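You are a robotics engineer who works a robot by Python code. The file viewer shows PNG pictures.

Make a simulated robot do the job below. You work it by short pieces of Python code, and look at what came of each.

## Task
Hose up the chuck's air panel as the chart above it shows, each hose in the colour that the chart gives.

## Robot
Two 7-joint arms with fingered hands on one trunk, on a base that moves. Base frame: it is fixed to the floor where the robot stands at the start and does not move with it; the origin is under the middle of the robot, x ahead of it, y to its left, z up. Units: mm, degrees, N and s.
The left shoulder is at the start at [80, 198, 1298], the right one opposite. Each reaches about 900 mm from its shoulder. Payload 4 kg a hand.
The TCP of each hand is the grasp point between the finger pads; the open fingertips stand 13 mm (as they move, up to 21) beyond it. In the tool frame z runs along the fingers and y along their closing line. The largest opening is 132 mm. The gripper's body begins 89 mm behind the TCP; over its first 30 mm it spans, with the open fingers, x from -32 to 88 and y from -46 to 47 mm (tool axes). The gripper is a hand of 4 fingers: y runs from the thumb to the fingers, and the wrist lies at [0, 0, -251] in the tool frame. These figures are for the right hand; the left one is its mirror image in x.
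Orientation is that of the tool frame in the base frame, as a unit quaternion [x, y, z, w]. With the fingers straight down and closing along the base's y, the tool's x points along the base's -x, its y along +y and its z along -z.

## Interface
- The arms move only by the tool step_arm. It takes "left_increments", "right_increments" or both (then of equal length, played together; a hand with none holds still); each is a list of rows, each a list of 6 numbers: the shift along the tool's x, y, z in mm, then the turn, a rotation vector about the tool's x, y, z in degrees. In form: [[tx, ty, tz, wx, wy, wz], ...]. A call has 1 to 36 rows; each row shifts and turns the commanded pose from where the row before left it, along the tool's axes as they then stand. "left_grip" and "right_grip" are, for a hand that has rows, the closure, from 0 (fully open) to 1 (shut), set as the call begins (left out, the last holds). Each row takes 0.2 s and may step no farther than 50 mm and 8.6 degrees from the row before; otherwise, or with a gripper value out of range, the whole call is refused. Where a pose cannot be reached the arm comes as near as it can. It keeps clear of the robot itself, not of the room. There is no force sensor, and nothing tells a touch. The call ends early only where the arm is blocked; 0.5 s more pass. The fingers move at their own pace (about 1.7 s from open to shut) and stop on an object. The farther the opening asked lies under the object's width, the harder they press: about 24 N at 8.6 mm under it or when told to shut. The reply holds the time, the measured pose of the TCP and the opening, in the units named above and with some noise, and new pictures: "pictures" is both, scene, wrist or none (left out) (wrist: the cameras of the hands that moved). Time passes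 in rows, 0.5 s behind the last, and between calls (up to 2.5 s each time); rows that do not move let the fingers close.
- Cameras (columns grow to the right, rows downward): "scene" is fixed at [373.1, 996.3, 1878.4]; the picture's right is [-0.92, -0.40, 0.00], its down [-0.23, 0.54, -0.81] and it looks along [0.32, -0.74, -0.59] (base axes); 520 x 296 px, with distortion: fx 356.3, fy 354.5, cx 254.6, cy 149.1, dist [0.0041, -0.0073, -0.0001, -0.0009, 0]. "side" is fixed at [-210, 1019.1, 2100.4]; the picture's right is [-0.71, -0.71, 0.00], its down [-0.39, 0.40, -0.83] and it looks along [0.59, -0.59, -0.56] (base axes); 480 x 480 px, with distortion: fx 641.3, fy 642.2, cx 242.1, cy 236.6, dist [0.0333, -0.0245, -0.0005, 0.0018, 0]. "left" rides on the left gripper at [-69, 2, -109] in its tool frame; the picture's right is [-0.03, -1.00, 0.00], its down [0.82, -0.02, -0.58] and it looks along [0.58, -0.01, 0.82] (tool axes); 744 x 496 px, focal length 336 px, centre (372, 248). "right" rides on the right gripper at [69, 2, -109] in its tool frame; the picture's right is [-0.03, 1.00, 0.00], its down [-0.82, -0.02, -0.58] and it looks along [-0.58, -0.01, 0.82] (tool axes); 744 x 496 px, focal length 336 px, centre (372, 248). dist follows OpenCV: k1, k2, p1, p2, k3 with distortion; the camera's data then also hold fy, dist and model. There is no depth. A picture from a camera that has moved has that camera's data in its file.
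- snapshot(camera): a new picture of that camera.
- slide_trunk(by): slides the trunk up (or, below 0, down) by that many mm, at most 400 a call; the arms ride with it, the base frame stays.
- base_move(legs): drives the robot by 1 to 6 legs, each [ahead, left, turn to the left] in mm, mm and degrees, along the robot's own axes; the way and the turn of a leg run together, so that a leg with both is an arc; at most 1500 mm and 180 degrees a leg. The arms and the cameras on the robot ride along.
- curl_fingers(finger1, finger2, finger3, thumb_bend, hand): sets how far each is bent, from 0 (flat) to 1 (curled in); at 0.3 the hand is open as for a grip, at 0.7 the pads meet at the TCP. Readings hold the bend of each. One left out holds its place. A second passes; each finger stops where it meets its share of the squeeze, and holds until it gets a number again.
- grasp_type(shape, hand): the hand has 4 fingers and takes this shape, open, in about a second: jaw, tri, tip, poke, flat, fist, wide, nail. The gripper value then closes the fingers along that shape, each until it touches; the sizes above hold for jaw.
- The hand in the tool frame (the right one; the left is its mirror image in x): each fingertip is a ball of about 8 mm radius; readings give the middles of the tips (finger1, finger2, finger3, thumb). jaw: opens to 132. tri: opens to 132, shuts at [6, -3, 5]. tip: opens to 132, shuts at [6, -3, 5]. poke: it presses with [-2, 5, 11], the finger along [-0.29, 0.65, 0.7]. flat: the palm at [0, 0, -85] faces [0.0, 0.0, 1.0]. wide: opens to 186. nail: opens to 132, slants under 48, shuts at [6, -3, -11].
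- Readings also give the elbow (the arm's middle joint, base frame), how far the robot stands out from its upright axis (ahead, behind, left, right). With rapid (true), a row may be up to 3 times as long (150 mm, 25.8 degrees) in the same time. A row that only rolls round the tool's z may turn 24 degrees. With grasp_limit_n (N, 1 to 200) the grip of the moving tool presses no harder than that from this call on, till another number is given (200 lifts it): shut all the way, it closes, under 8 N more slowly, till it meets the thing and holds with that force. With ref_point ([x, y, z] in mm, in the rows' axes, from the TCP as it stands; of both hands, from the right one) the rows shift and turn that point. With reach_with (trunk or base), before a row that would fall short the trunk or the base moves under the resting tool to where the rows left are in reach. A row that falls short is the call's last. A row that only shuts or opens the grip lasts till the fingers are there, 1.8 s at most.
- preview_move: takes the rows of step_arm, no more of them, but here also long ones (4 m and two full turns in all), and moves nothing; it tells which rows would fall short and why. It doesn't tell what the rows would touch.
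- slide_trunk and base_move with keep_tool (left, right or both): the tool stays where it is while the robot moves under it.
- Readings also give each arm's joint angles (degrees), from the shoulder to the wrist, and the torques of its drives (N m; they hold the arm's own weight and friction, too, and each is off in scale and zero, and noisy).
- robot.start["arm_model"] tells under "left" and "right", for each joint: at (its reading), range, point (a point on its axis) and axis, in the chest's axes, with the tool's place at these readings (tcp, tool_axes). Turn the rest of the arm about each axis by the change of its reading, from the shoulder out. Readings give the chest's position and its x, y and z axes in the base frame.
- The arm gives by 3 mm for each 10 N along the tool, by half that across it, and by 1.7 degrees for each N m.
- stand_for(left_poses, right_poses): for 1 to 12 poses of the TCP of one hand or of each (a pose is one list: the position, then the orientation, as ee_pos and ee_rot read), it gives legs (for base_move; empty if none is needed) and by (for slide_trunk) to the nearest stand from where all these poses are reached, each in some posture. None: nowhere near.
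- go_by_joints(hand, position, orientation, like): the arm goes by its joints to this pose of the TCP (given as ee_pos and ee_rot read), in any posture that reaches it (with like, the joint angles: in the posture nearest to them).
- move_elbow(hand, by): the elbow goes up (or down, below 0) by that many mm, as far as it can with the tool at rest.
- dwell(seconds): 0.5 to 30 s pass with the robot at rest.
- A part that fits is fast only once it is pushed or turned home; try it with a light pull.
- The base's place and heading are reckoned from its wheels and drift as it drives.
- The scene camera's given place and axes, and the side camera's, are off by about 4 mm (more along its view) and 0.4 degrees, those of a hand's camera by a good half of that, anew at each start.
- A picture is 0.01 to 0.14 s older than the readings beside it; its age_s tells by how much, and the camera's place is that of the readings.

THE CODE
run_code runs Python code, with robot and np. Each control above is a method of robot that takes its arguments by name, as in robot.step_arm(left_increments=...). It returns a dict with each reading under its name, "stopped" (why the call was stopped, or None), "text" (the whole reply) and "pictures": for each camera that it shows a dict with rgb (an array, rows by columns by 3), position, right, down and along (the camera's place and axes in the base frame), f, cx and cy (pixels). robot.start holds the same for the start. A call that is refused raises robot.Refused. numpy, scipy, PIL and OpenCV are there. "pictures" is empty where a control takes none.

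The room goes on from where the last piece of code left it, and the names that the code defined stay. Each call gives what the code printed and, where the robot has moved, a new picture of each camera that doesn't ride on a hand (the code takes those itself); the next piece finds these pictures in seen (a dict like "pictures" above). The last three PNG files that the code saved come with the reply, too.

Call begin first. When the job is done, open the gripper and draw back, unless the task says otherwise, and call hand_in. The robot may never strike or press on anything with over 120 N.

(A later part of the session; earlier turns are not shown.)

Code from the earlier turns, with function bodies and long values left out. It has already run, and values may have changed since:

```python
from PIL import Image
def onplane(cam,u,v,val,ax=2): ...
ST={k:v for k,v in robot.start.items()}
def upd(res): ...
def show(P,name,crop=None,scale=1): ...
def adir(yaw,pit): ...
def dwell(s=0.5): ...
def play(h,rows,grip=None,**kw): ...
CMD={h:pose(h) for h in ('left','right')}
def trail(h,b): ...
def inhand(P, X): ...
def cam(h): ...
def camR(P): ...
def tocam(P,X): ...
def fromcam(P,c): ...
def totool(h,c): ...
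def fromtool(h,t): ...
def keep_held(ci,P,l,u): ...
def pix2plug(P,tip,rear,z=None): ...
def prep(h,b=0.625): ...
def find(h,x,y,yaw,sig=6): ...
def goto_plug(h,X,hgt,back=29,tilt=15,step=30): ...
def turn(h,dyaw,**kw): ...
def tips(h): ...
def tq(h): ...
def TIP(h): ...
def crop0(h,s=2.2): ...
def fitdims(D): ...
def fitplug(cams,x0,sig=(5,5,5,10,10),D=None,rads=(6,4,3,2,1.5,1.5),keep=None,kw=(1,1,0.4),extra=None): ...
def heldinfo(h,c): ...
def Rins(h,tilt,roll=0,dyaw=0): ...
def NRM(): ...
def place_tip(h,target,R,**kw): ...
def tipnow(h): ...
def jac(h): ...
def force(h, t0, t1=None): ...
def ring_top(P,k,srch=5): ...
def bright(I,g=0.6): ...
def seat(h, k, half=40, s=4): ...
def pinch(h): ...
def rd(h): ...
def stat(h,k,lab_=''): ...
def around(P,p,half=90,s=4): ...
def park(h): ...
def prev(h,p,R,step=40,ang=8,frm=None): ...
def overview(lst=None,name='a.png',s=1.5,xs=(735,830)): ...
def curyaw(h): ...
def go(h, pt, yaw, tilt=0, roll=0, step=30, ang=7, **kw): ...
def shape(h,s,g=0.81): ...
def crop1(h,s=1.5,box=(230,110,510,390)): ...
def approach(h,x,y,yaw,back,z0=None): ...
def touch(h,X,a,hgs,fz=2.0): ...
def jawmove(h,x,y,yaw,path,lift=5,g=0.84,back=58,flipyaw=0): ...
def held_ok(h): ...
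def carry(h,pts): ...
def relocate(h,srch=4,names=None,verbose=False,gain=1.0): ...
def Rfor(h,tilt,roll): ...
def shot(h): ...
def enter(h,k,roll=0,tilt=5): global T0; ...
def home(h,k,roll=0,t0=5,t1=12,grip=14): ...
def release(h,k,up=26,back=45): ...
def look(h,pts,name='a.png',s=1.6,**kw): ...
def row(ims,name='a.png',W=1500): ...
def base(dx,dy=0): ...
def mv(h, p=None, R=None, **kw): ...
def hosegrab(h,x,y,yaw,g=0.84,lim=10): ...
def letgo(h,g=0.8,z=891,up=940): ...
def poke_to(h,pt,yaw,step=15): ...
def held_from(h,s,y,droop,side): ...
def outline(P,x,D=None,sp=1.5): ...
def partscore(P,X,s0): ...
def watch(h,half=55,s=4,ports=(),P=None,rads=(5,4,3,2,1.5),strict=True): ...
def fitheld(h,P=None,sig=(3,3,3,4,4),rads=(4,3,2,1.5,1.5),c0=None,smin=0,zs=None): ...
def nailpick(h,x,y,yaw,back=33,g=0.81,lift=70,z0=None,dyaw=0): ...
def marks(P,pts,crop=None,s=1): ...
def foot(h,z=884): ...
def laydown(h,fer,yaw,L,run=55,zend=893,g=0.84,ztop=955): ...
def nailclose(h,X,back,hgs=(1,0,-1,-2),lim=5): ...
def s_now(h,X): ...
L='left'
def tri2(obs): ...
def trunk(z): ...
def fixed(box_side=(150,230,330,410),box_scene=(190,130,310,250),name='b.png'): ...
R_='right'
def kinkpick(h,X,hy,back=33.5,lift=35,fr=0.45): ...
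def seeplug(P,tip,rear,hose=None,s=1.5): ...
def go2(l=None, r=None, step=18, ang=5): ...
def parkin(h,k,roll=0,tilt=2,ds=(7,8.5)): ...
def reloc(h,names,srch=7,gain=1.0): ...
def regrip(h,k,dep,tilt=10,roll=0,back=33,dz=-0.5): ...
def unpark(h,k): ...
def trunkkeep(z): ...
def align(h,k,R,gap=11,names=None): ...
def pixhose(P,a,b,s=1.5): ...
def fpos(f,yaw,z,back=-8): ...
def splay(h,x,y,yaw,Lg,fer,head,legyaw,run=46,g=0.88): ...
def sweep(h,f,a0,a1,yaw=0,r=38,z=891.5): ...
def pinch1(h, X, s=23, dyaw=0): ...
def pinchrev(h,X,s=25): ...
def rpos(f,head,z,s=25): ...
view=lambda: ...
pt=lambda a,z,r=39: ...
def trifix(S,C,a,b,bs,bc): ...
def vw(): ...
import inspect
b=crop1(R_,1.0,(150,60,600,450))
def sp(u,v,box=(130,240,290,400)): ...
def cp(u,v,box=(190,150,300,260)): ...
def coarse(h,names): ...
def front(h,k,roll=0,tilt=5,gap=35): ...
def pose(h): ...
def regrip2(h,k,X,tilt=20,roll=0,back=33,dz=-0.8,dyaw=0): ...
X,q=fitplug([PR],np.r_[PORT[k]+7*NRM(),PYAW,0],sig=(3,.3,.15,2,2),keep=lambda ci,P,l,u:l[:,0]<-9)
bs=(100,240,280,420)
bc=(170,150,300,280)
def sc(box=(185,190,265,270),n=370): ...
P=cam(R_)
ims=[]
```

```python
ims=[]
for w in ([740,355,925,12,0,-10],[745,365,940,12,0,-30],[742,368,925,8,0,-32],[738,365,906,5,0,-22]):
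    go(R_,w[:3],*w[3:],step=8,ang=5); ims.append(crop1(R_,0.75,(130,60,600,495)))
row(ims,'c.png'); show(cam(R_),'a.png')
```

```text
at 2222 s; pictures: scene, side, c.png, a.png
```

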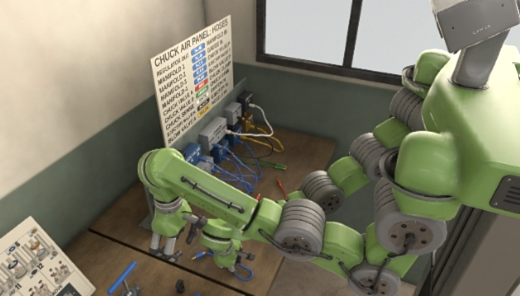

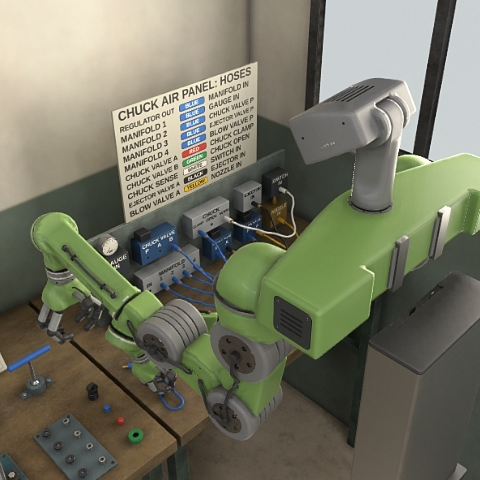

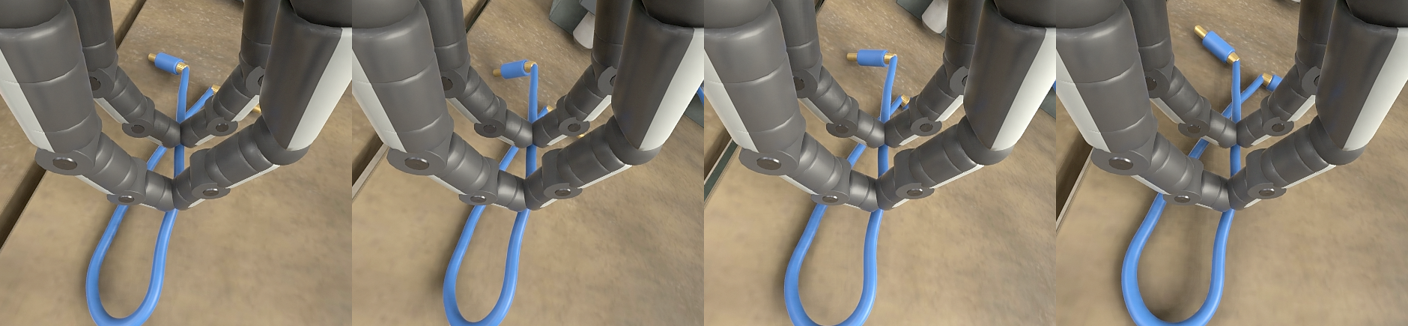

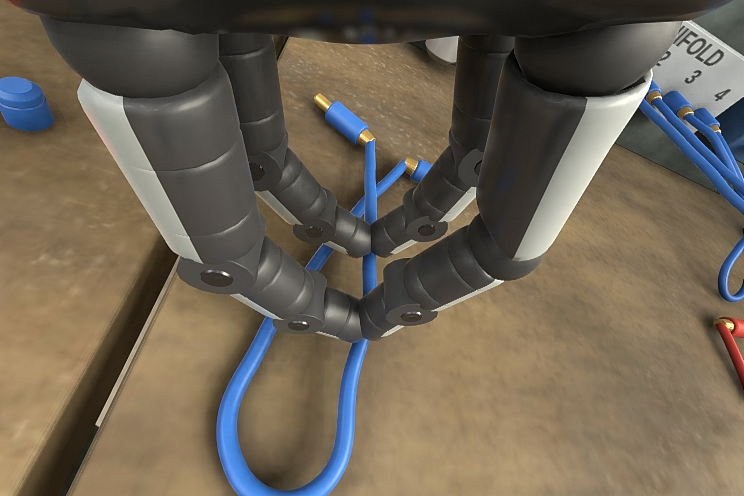

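```python
ims=[]
for w in ([745,370,960,8,0,0],[755,375,1010,8,0,20],[760,385,1030,8,0,24],[762,392,985,8,0,-22]):
    go(R_,w[:3],*w[3:],step=10,ang=5); ims.append(crop1(R_,0.75,(130,60,600,495)))
row(ims,'c.png'); P=cam(R_); show(P,'a.png'); S,C=fixed(box_side=bs,box_scene=bc)
```

```text
Traceback (most recent call last):
  File "code268", line 4, in <module>
    go(R_,w[:3],*w[3:],step=10,ang=5); ims.append(crop1(R_,0.75,(130,60,600,495)))
    ~~^^^^^^^^^^^^^^^^^^^^^^^^^^^^^^^
  File "code59", line 11, in go
    mv(h,tcp_for(h,c0+(pt-c0)*f,R),R,step=step,ang=ang,**kw)
    ~~^^^^^^^^^^^^^^^^^^^^^^^^^^^^^^^^^^^^^^^^^^^^^^^^^^^^^^
  File "code72", line 16, in mv
    return mv_old(h,p,R,**kw)
  File "code58", line 7, in mv
    if 'fall short' in r_['text']: raise RuntimeError('preview: '+r_['text'].split('\n')[0]+' | to '+str(p))
                                   ^^^^^^^^^^^^^^^^^^^^^^^^^^^^^^^^^^^^^^^^^^^^^^^^^^^^^^^^^^^^^^^^^^^^^^^^^
RuntimeError: preview: right hand would fall short: row 9, 10 (row 9: the arm would meet the other arm; short by 3.0 mm and 3.0 degrees; no clear posture reaches the last pose from here; it does with the base 100.0 mm ahead and 0.0 to the left; it does with the tool turned by [15.0, 2.0, 0.0] degrees about the base axes; with reach_with the robot looks for a place from which the rows are in reach) | to [743.91 391.35 989.64]
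at 2230 s; pictures: scene, side
```

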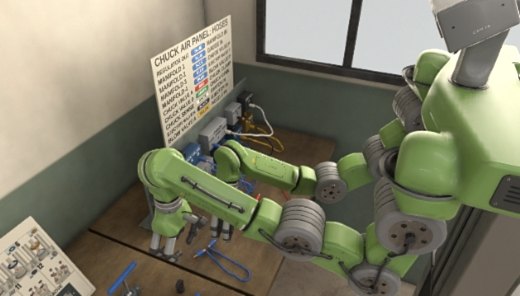

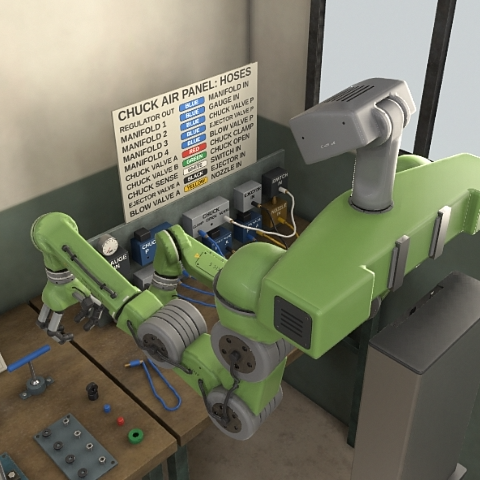

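```python
row(ims,'b.png')
c=look(R_,[(780,330,1010,0)],name='a.png',s=2.4,x0=600,x1=930,y0=170,y1=460); show(c[0],'c.png',scale=1.5); PB=c[0]
```

```text
at 2234 s; pictures: scene, side, b.png, a.png, c.png
```

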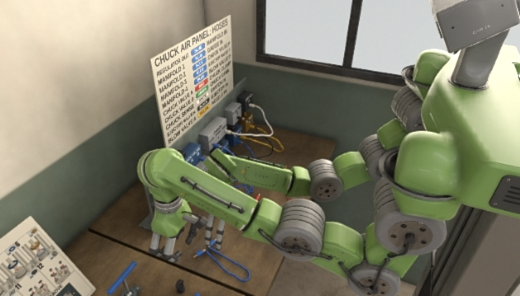

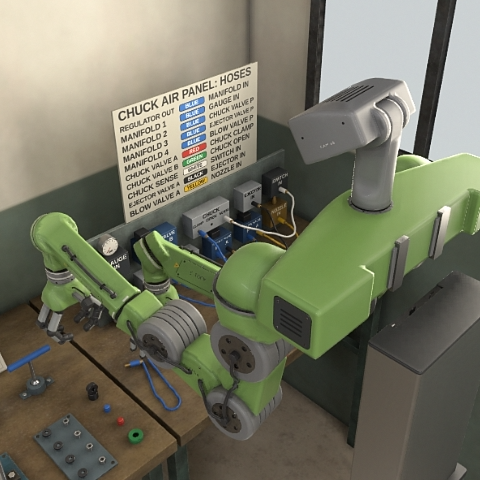

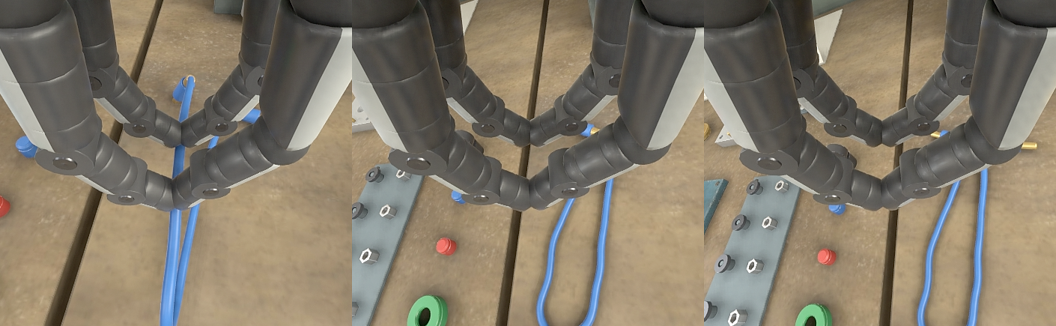

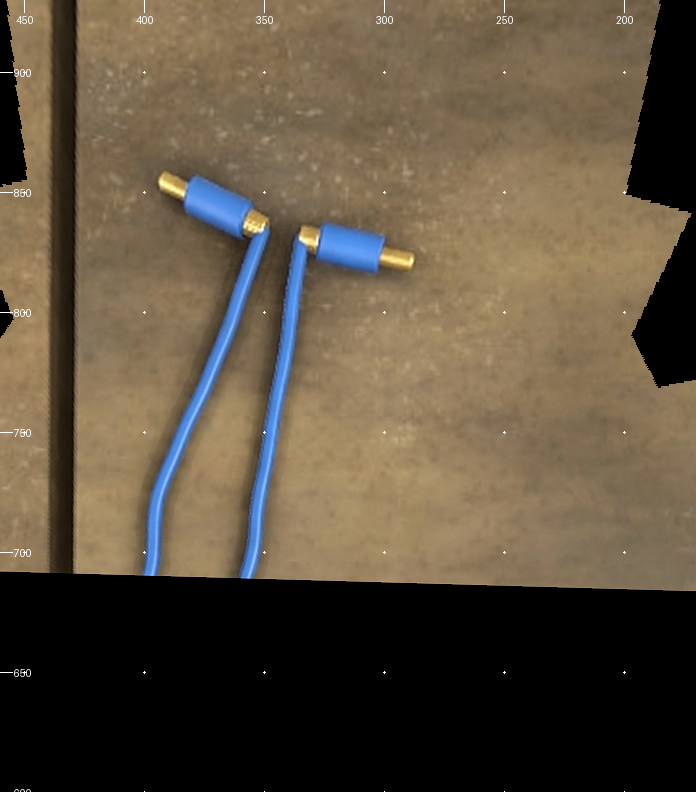

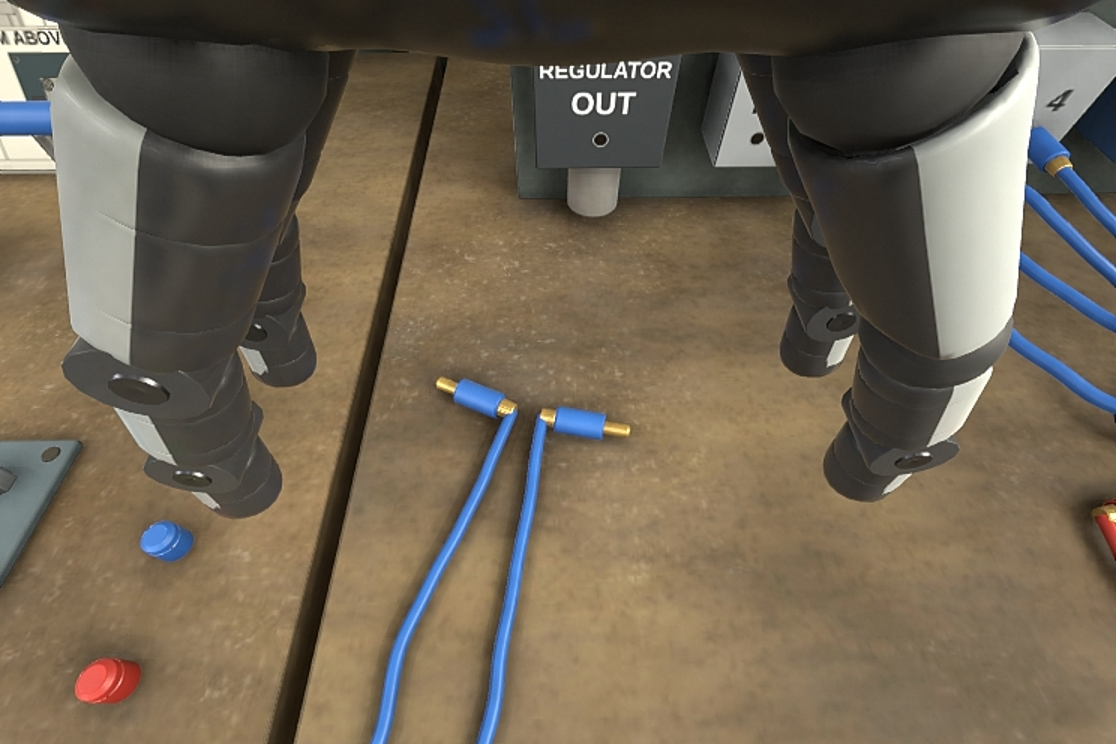

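```python
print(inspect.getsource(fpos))
X1,h1=seeplug(PB,(437,383),(515,410),(470,510)); X2,h2=seeplug(PB,(630,430),(541,417),(522,540))
shape(R_,'nail',0.81); go(R_,[825,300,960],-60); go(R_,[822,290,940],-100)
P=cam(R_); X2,q=fitplug([P],X2,sig=(4,4,0.2,6,0.5)); print(X2,q)
ims=pinch1(R_,X2,23); row(ims,'c.png')
```

```text
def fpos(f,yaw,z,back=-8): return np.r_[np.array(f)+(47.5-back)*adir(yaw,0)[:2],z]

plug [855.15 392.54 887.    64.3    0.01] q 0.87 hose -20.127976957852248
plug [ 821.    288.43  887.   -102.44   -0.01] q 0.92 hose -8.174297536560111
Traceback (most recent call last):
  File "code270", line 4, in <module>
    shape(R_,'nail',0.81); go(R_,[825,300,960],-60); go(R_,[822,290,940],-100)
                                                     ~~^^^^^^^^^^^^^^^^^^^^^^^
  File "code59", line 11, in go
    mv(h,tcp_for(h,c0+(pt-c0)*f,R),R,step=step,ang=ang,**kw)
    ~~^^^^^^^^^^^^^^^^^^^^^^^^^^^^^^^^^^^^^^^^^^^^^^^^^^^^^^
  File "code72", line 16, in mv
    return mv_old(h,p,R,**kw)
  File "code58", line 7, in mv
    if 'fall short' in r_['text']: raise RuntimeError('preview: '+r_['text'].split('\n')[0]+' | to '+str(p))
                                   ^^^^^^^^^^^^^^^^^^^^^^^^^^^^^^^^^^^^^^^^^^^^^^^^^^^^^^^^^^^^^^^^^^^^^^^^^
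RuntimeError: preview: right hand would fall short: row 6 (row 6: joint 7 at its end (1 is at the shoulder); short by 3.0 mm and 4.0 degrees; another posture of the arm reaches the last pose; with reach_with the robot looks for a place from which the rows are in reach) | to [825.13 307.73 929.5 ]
at 2240 s; pictures: scene, side
```

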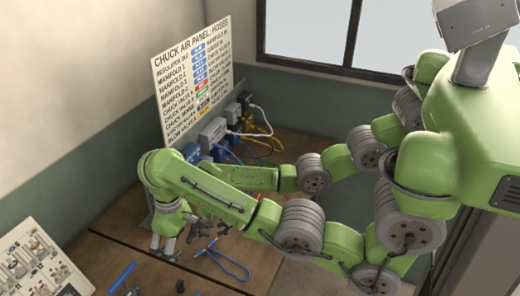

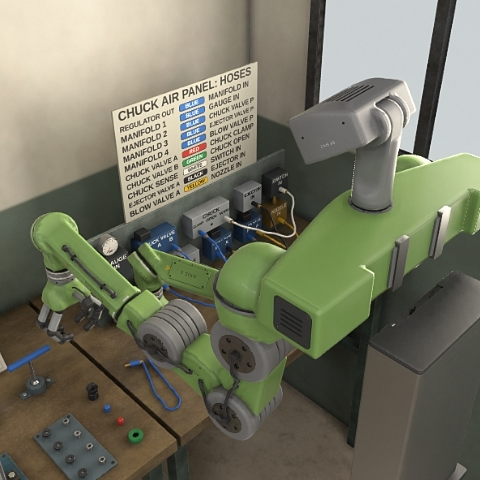

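```python
go(R_,[825,292,940],-85)
P=cam(R_); X2,q=fitplug([P],X2,sig=(4,4,0.2,6,0.5)); print(X2,q)
ims=pinch1(R_,X2,23,dyaw=-86-X2[3]); row(ims,'c.png')
```

```text
[ 822.6   289.93  887.   -103.34    0.01] 0.8447777771701416
down at -1 [np.float64(0.4), np.float64(0.2), np.float64(-3.8)]
[ 13.2   5.9  -5.6 -14.3]
at 2249 s; pictures: scene, side, c.png
```

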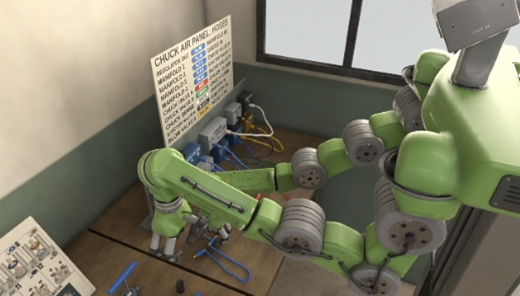

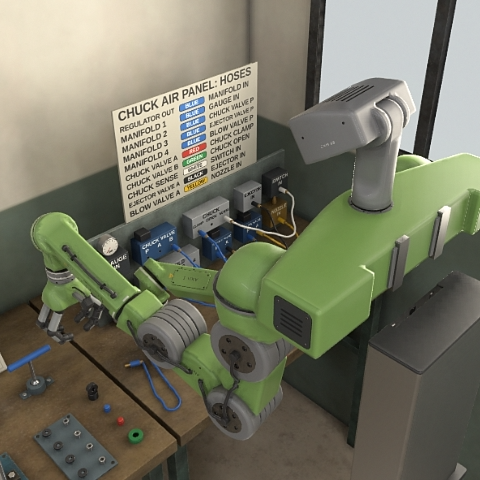

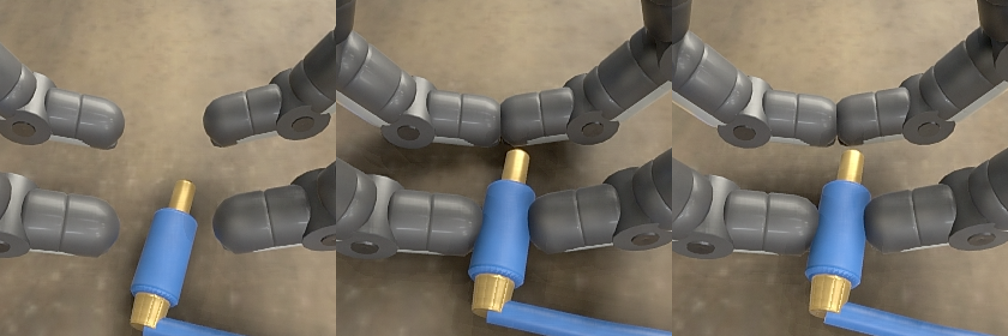

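```python
go(R_,fpos((828,315),-70,897,-13),-70,step=8,ang=5); go(R_,fpos((824,292),-38,897,-13),-38,step=8,ang=5); a=crop1(R_,0.8,(130,60,600,495))
go(R_,fpos((824,292),-38,887.5,-13),-38,step=5); play(R_,[[0]*6],grip=0.81,grasp_limit_n=20); b=crop1(R_,0.8,(130,60,600,495)); mv(R_,CMD[R_][0]+[0,0,50],step=15)
row([a,b],'b.png')
go(R_,[800,320,975],-15); P=cam(R_); show(P,'c.png',scale=1.5)
```

```text
Traceback (most recent call last):
  File "code272", line 2, in <module>
    go(R_,fpos((828,315),-70,897,-13),-70,step=8,ang=5); go(R_,fpos((824,292),-38,897,-13),-38,step=8,ang=5); a=crop1(R_,0.8,(130,60,600,495))
                                                         ~~^^^^^^^^^^^^^^^^^^^^^^^^^^^^^^^^^^^^^^^^^^^^^^^^^
  File "code59", line 11, in go
    mv(h,tcp_for(h,c0+(pt-c0)*f,R),R,step=step,ang=ang,**kw)
    ~~^^^^^^^^^^^^^^^^^^^^^^^^^^^^^^^^^^^^^^^^^^^^^^^^^^^^^^
  File "code72", line 16, in mv
    return mv_old(h,p,R,**kw)
  File "code58", line 7, in mv
    if 'fall short' in r_['text']: raise RuntimeError('preview: '+r_['text'].split('\n')[0]+' | to '+str(p))
                                   ^^^^^^^^^^^^^^^^^^^^^^^^^^^^^^^^^^^^^^^^^^^^^^^^^^^^^^^^^^^^^^^^^^^^^^^^^
RuntimeError: preview: right hand would fall short: row 7 (row 7: the arm is stretched; short by 5.0 mm and 5.0 degrees; the last pose is in reach with the trunk moved by -50.0 mm; with reach_with the robot looks for a place from which the rows are in reach) | to [857.49 265.83 886.5 ]
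at 2251 s; pictures: scene, side
```

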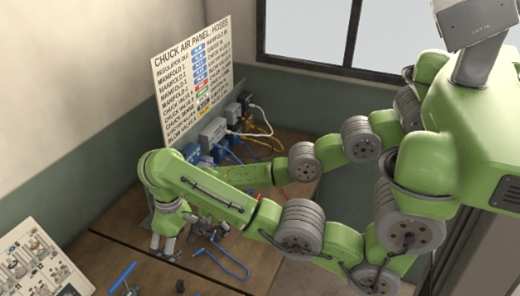

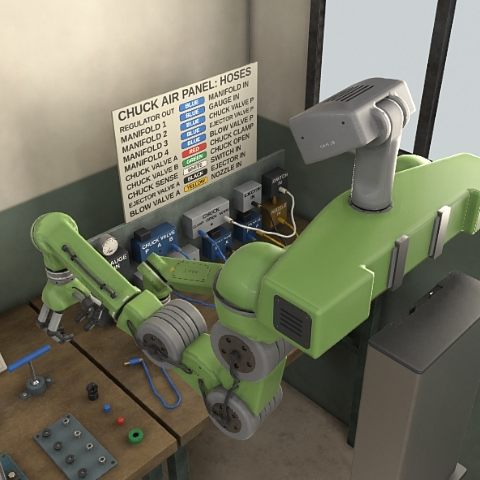

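```python
go(L,[780,520,1085],0,0,-5); trunkkeep(1355)
go(R_,fpos((824,292),-38,897,-13),-38,step=8,ang=5); a=crop1(R_,0.8,(130,60,600,495))
go(R_,fpos((824,292),-38,887.5,-13),-38,step=5); play(R_,[[0]*6],grip=0.81,grasp_limit_n=20); b=crop1(R_,0.8,(130,60,600,495)); mv(R_,CMD[R_][0]+[0,0,50],step=15)
row([a,b],'b.png')
go(R_,[800,320,975],-15); P=cam(R_); show(P,'c.png',scale=1.5)
```

```text
left at [ 754.6  520.3 1075.5] err [-7.4   1.22  0.96] [0.19 0.   0.11] w 25.4 q [  8.  -2.  77.  37. 124. 149.  23.]
left [0.4 0.4 0.1]
right [0.7 0.2 0.1]
chest [217.9, 286.3, 1358.7] None
at 2261 s; pictures: scene, side, b.png, c.png
```

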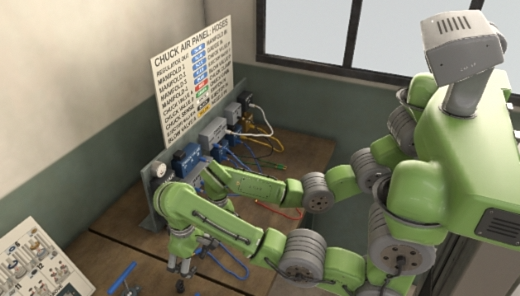

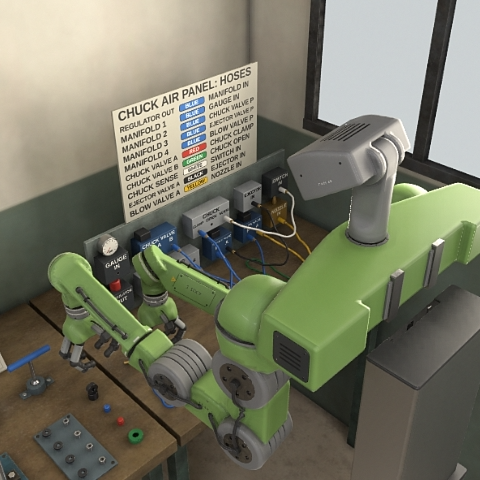

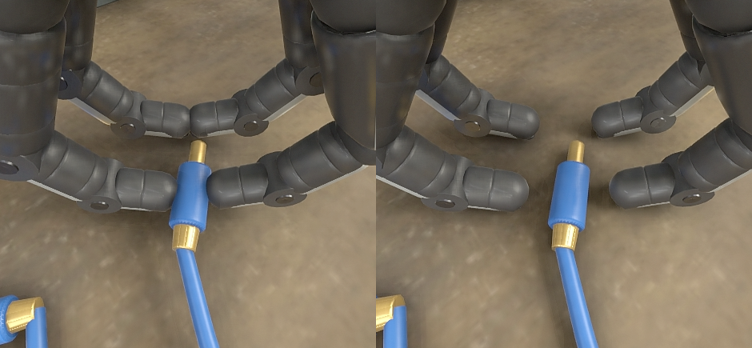

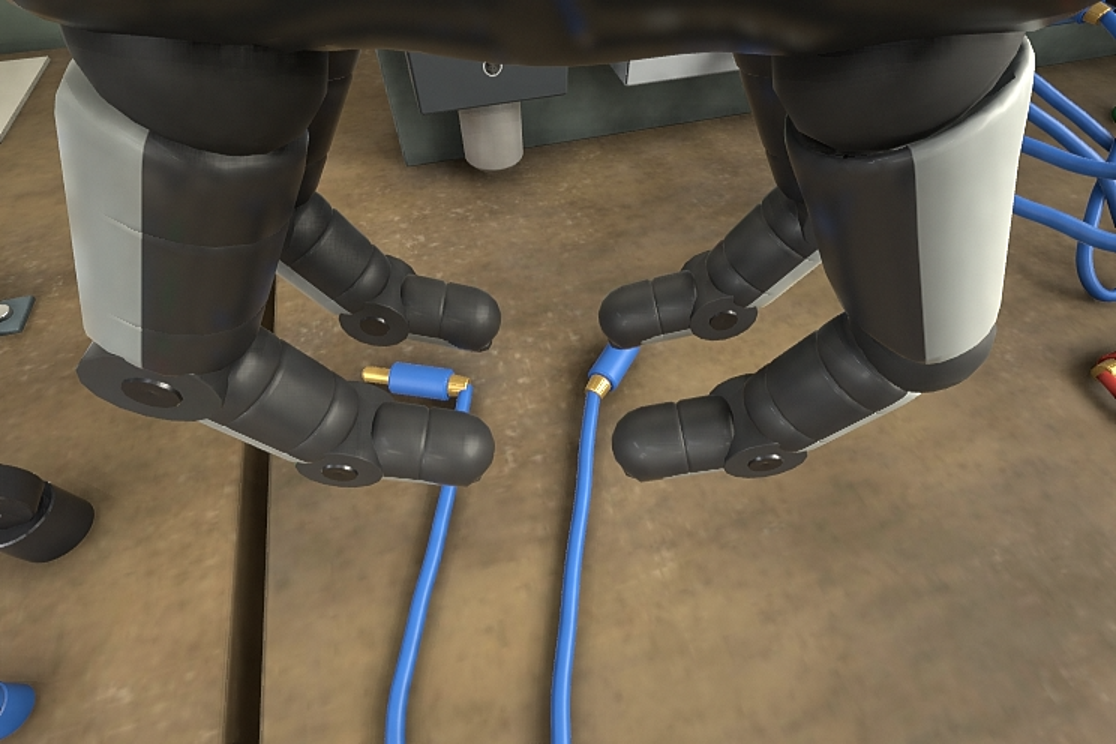

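```python
X1,h1=seeplug(P,(364,375),(468,386),(440,530)); f1=X1[:3]-47.5*adir(X1[3],0); print(f1)
upd(robot.grasp_type(shape='poke',hand=R_))
ims=sweep(R_,f1,90,52,yaw=-10); row(ims,'b.png')
go(R_,[810,300,965],-20); shape(R_,'nail',0.81); go(R_,[820,295,955],-28); P=cam(R_); show(P,'c.png',scale=1.5)
```

```text
plug [865.73 388.53 887.    64.75   0.01] q 0.88 hose -20.28432678129761
[845.47 345.57 887.  ]
Traceback (most recent call last):
  File "code169", line 4, in sweep
    poke_to(h,pt(a0,930),yaw); poke_to(h,pt(a0,z),yaw,step=8); ims=[crop1(h,1.2)]
    ~~~~~~~^^^^^^^^^^^^^^^^^^
  File "code76", line 7, in poke_to
    R=Rg(h,yaw,0); t=tips(h)[3]; mv(h,np.array(pt,float)-R@t,R,step=step,ang=7)
                                 ~~^^^^^^^^^^^^^^^^^^^^^^^^^^^^^^^^^^^^^^^^^^^^
  File "code72", line 16, in mv
    return mv_old(h,p,R,**kw)
  File "code58", line 7, in mv
    if 'fall short' in r_['text']: raise RuntimeError('preview: '+r_['text'].split('\n')[0]+' | to '+str(p))
                                   ^^^^^^^^^^^^^^^^^^^^^^^^^^^^^^^^^^^^^^^^^^^^^^^^^^^^^^^^^^^^^^^^^^^^^^^^^
RuntimeError: preview: right hand would fall short: row 7 (row 7: the arm is stretched; short by 3.0 mm and 0.0 degrees; the last pose is in reach with the trunk moved by -50.0 mm; with reach_with the robot looks for a place from which the rows are in reach) | to [846.9  383.62 936.  ]
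at 2263 s; pictures: scene, side
```

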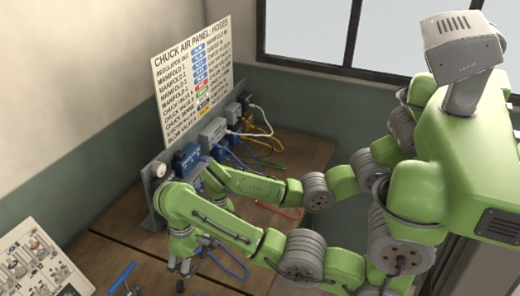

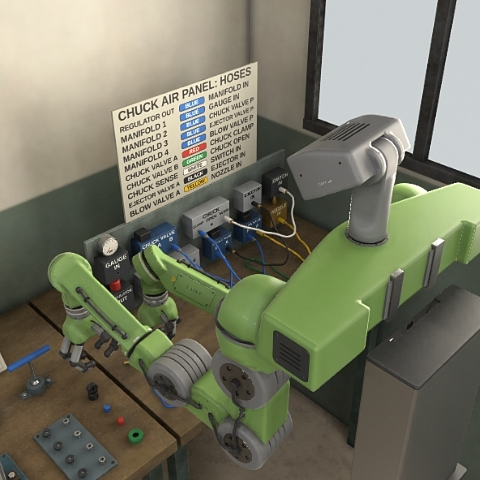

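```python
shape(R_,'nail',0.81); go(R_,[770,280,1020],-10); base(48,-60); print(pinch(L),pinch(R_))
go(L,[815,440,1070],0); upd(robot.grasp_type(shape='poke',hand=L)); go(R_,[815,225,1030],-10,0,5)
go(L,[830,385,980],0); P=cam(L); X1,q=fitplug([P],X1,sig=(4,4,0.2,6,0.5)); print(X1,q); show(P,'a.png')
```

```text
base [264.7, 224.4, -0.0] chest [270.0, 219.8, 1378.1]
[ 825.81  456.82 1084.95] [ 821.2   215.19 1018.9 ]
left at [ 792.9  442.7 1060. ] err [-4.1  2.7  0.5] [ 0.   -0.23 -0.  ] w 25.4 q [  4.  -5.  84.  36. 114. 155.  20.]
right at [ 794.5  231.5 1021.3] err [-2.93  2.47  1.76] [0.07 0.08 0.12] w 25.0 q [-23.  15.  40.  65. 112. 162.  53.]
[866.43 387.24 887.01  62.46   0.02] 0.1640761273620012
at 2274 s; pictures: scene, side, a.png
```

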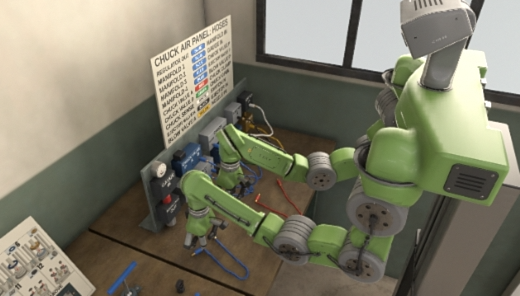

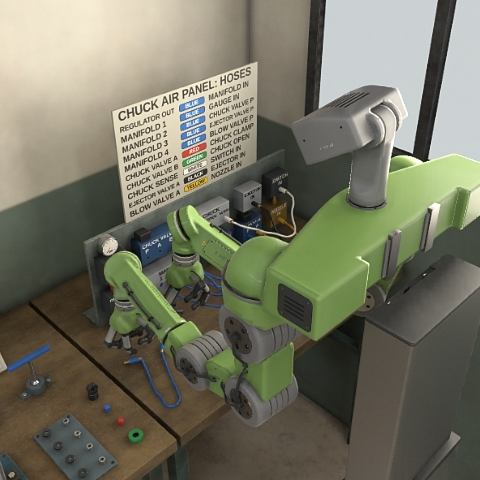

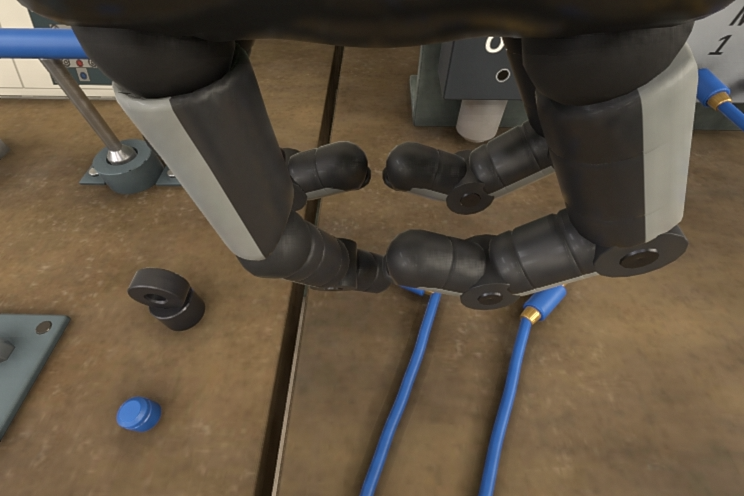

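```python
print(onplane(P,434,294,887))
ims=sweep(L,f1,92,52,yaw=0); row(ims,'b.png')
go(L,[815,420,1040],0); shape(L,'nail',0.76); go(L,[800,450,1050],5,0,-12)
go(R_,[825,290,960],-28); P=cam(R_); show(P,'c.png',scale=1.5)
```

```text
[842.48 347.78 887.  ]
right at [806.2 301.2 949.3] err [-2.91  2.75 -0.2 ] [-0.03 -0.11  0.23] w 25.0 q [-31.  35.   9.  64. 127. 138.  96.]
at 2287 s; pictures: scene, side, b.png, c.png
```

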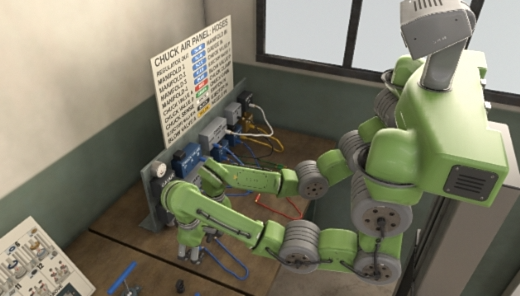

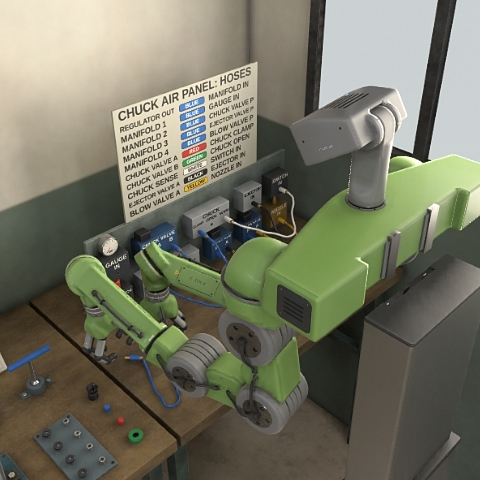

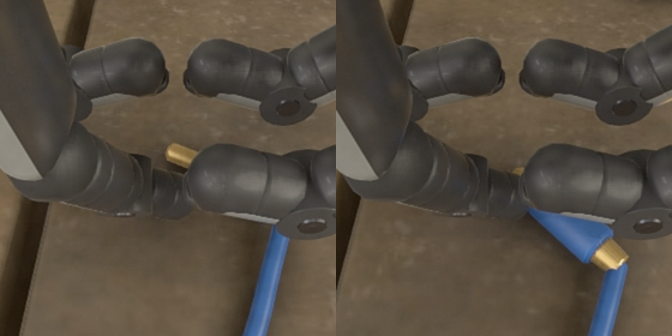

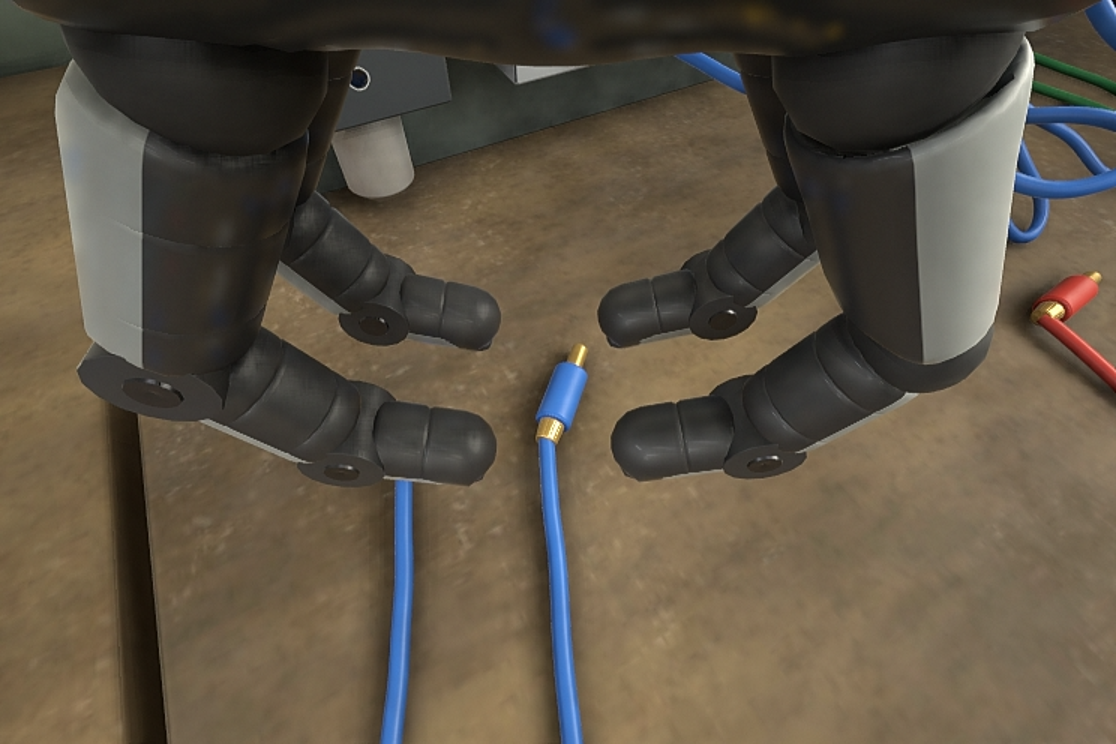

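```python
X2,h2=seeplug(P,(582,346),(545,442),(556,560))
ims=kinkpick(R_,X2,h2,back=34,lift=30,fr=0.55); row(ims,'b.png'); print(pinch(R_))
carry(R_,[(835,250,918,-35,0,8),(825,222,922,-35,0,18)])
go(L,[835,362,975],10); P=cam(L); show(P,'c.png',scale=1.5); print(ST['chest position'])
```

```text
plug [859.23 257.31 887.   -47.09   0.01] q 0.83 hose -23.966571922862958
plug [857.65 259.65 886.99 -47.01   0.02] q 0.80 kink -23 yaw -37
right at [821.  298.4 876.4] err [0.69 3.14 1.91] [ 0.12 -0.12  0.19] w 24.8 q [-30.  40.  -0.  58. 139. 120. 116.]
down at -2 [np.float64(-0.9), np.float64(-1.2), np.float64(-2.3), np.float64(-7.1)]
held q 0.88 s 35.3 y 0.1 z -10.7 droop -0.9 side 0.9
held q 0.86 s 35.6 y 0.2 z -10.8 droop 0.1 side 0.7
[  7.5  12.9 -12.5 -10.2]
[834.74 284.52 915.  ]
[265.9, 223.9, 1360.9]
at 2302 s; pictures: scene, side, b.png, c.png
```

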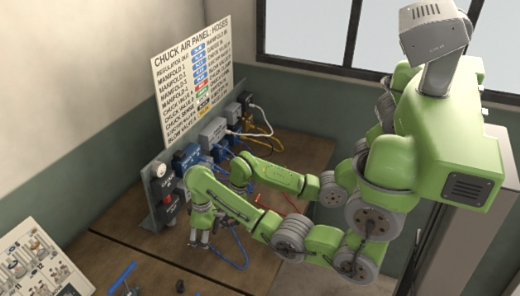

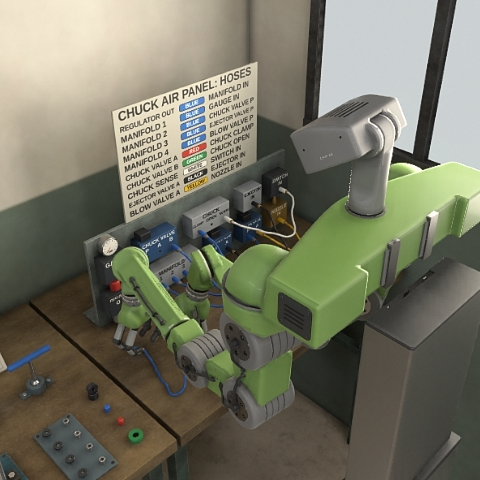

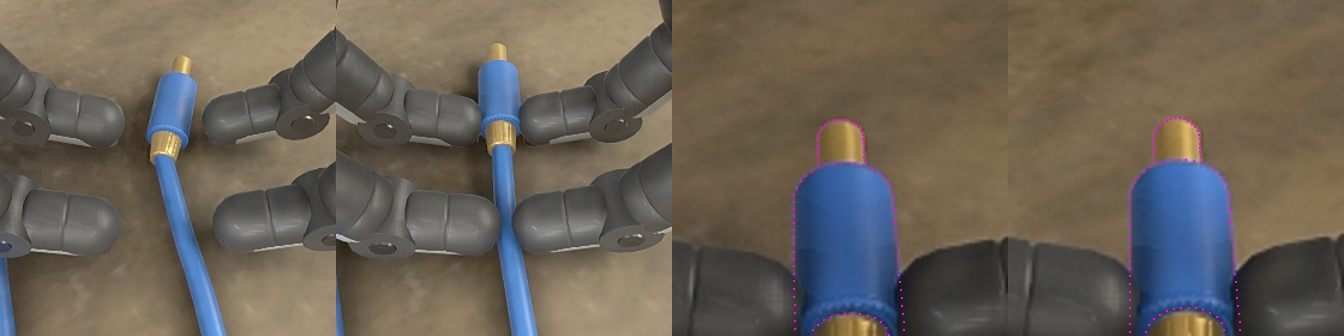

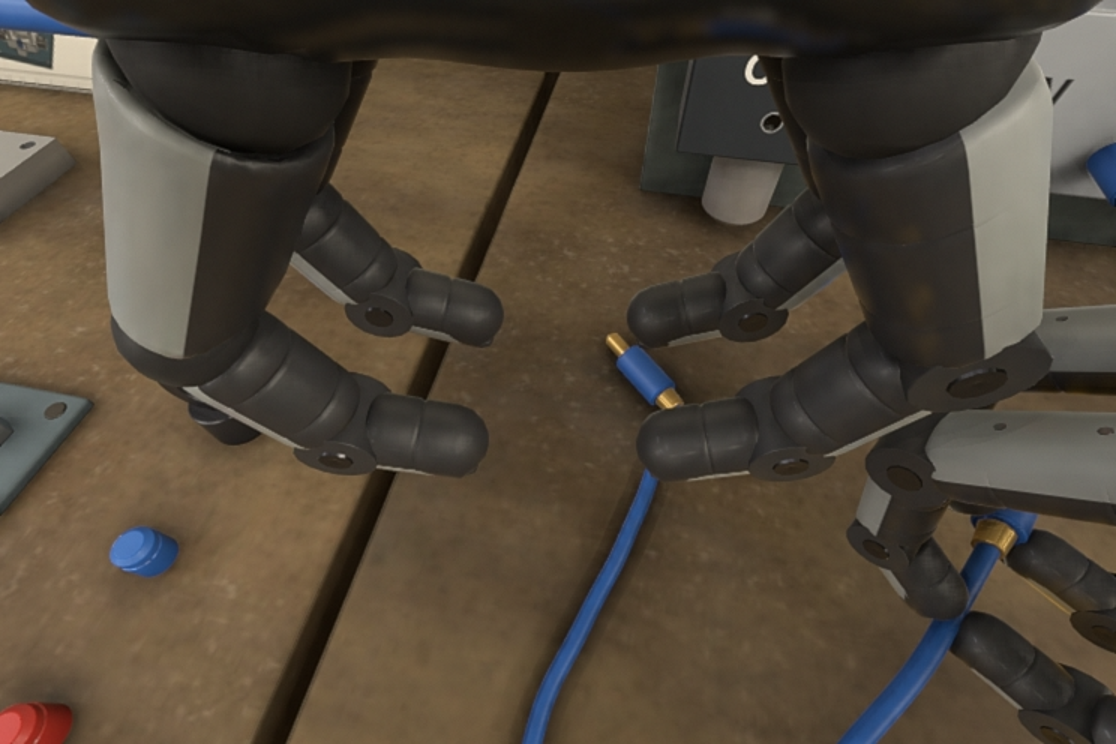

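```python
try: carry(R_,[(802,206,922,-30,0,25)])
except RuntimeError as e: print(e); carry(R_,[(800,202,922,-30,0,20)])
go(L,[848,335,960],15); P=cam(L); show(P,'c.png',scale=1.5)
```

```text
at 2304 s; pictures: scene, side, c.png
```

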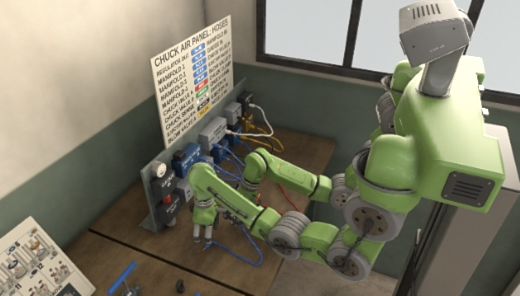

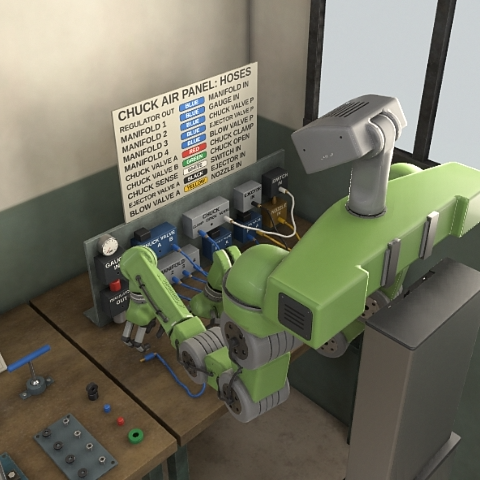

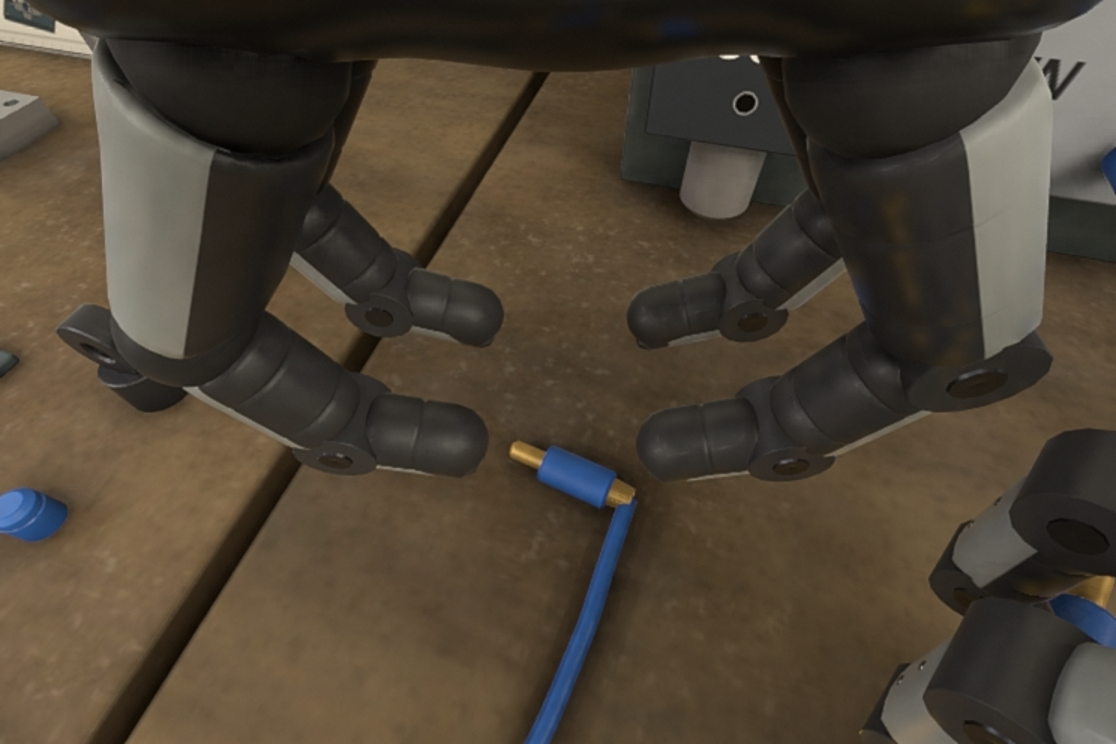

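```python
X1,h1=seeplug(P,(511,450),(635,496),(590,620)); f1=X1[:3]-47.5*adir(X1[3],0); print(f1)
go(L,[835,375,975],5); upd(robot.grasp_type(shape='poke',hand=L))
ims=sweep(L,f1,X1[3]+26,60,yaw=0); row(ims,'b.png')
go(L,[835,375,975],5); shape(L,'nail',0.75); go(L,[835,325,955],20); P=cam(L); show(P,'c.png',scale=1.5); held_ok(R_)
```

```text
plug [841.15 353.58 887.01  80.6    0.01] q 0.88 hose -6.051402971008373
[833.4  306.72 887.01]
at 2320 s; pictures: scene, side, b.png, c.png
```

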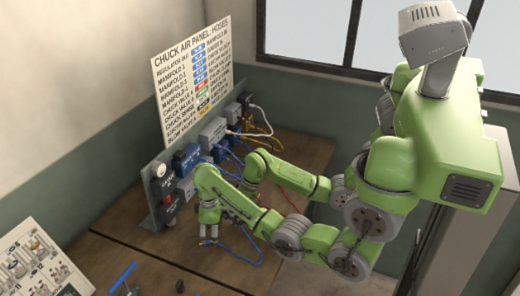

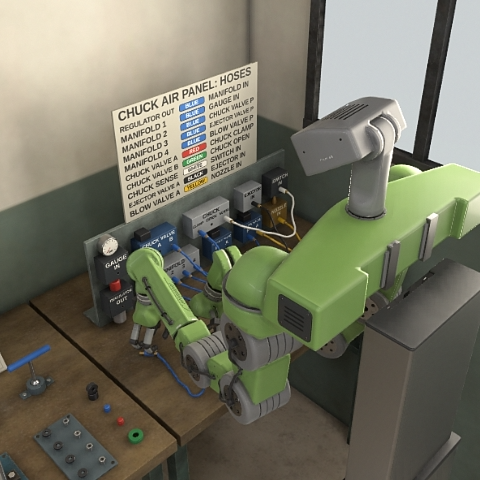

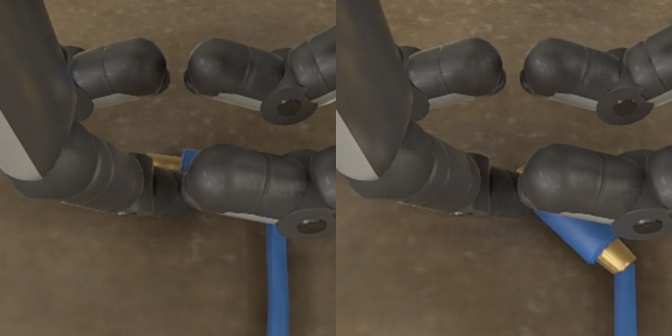

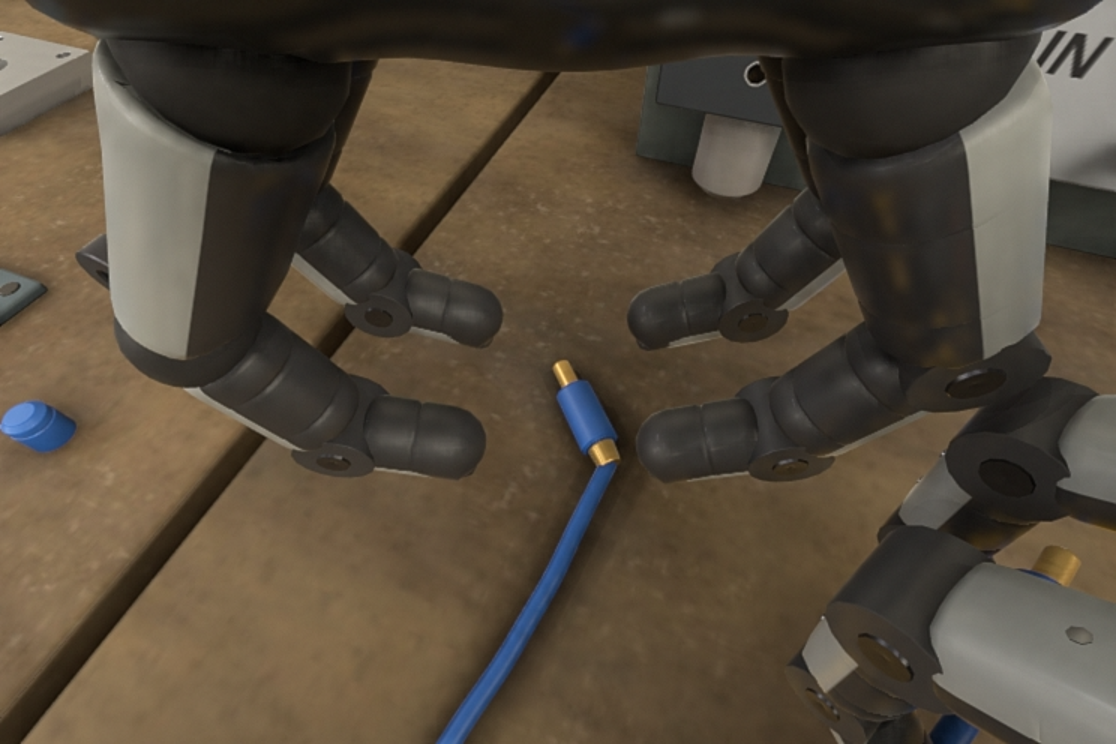

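```python
X1,h1=seeplug(P,(560,362),(610,464),(555,575))
carry(R_,[(804,196,922,-25,0,25)])
P=cam(L); X1,q=fitplug([P],X1,sig=(5,5,0.2,8,0.5),rads=(10,8,6,4,3,2,1.5)); print(X1,q); show(P,'a.png')
if q>0.6:
    play(L,[[0]*6],grip=0.78)
    ims=kinkpick(L,X1,h1,back=34,lift=35,fr=0.5); row(ims,'b.png'); held_ok(R_)
```

```text
plug [866.23 338.13 887.01  42.72   0.02] q 0.86 hose -6.080937565862912
[866.12 337.64 887.03  42.62   0.02] 0.863720732196685
plug [866.31 337.43 887.05  42.9    0.03] q 0.85 kink 49 yaw 18
down at 0 [np.float64(0.6), np.float64(-4.0)]
held q 0.90 s 32.0 y -0.5 z -10.5 droop 0.4 side -7.3
held q 0.99 s 32.0 y -0.5 z -10.4 droop 1.2 side -7.3
[  8.3  13.1 -13.4 -10.7]
at 2330 s; pictures: scene, side, a.png, c.png, b.png
```

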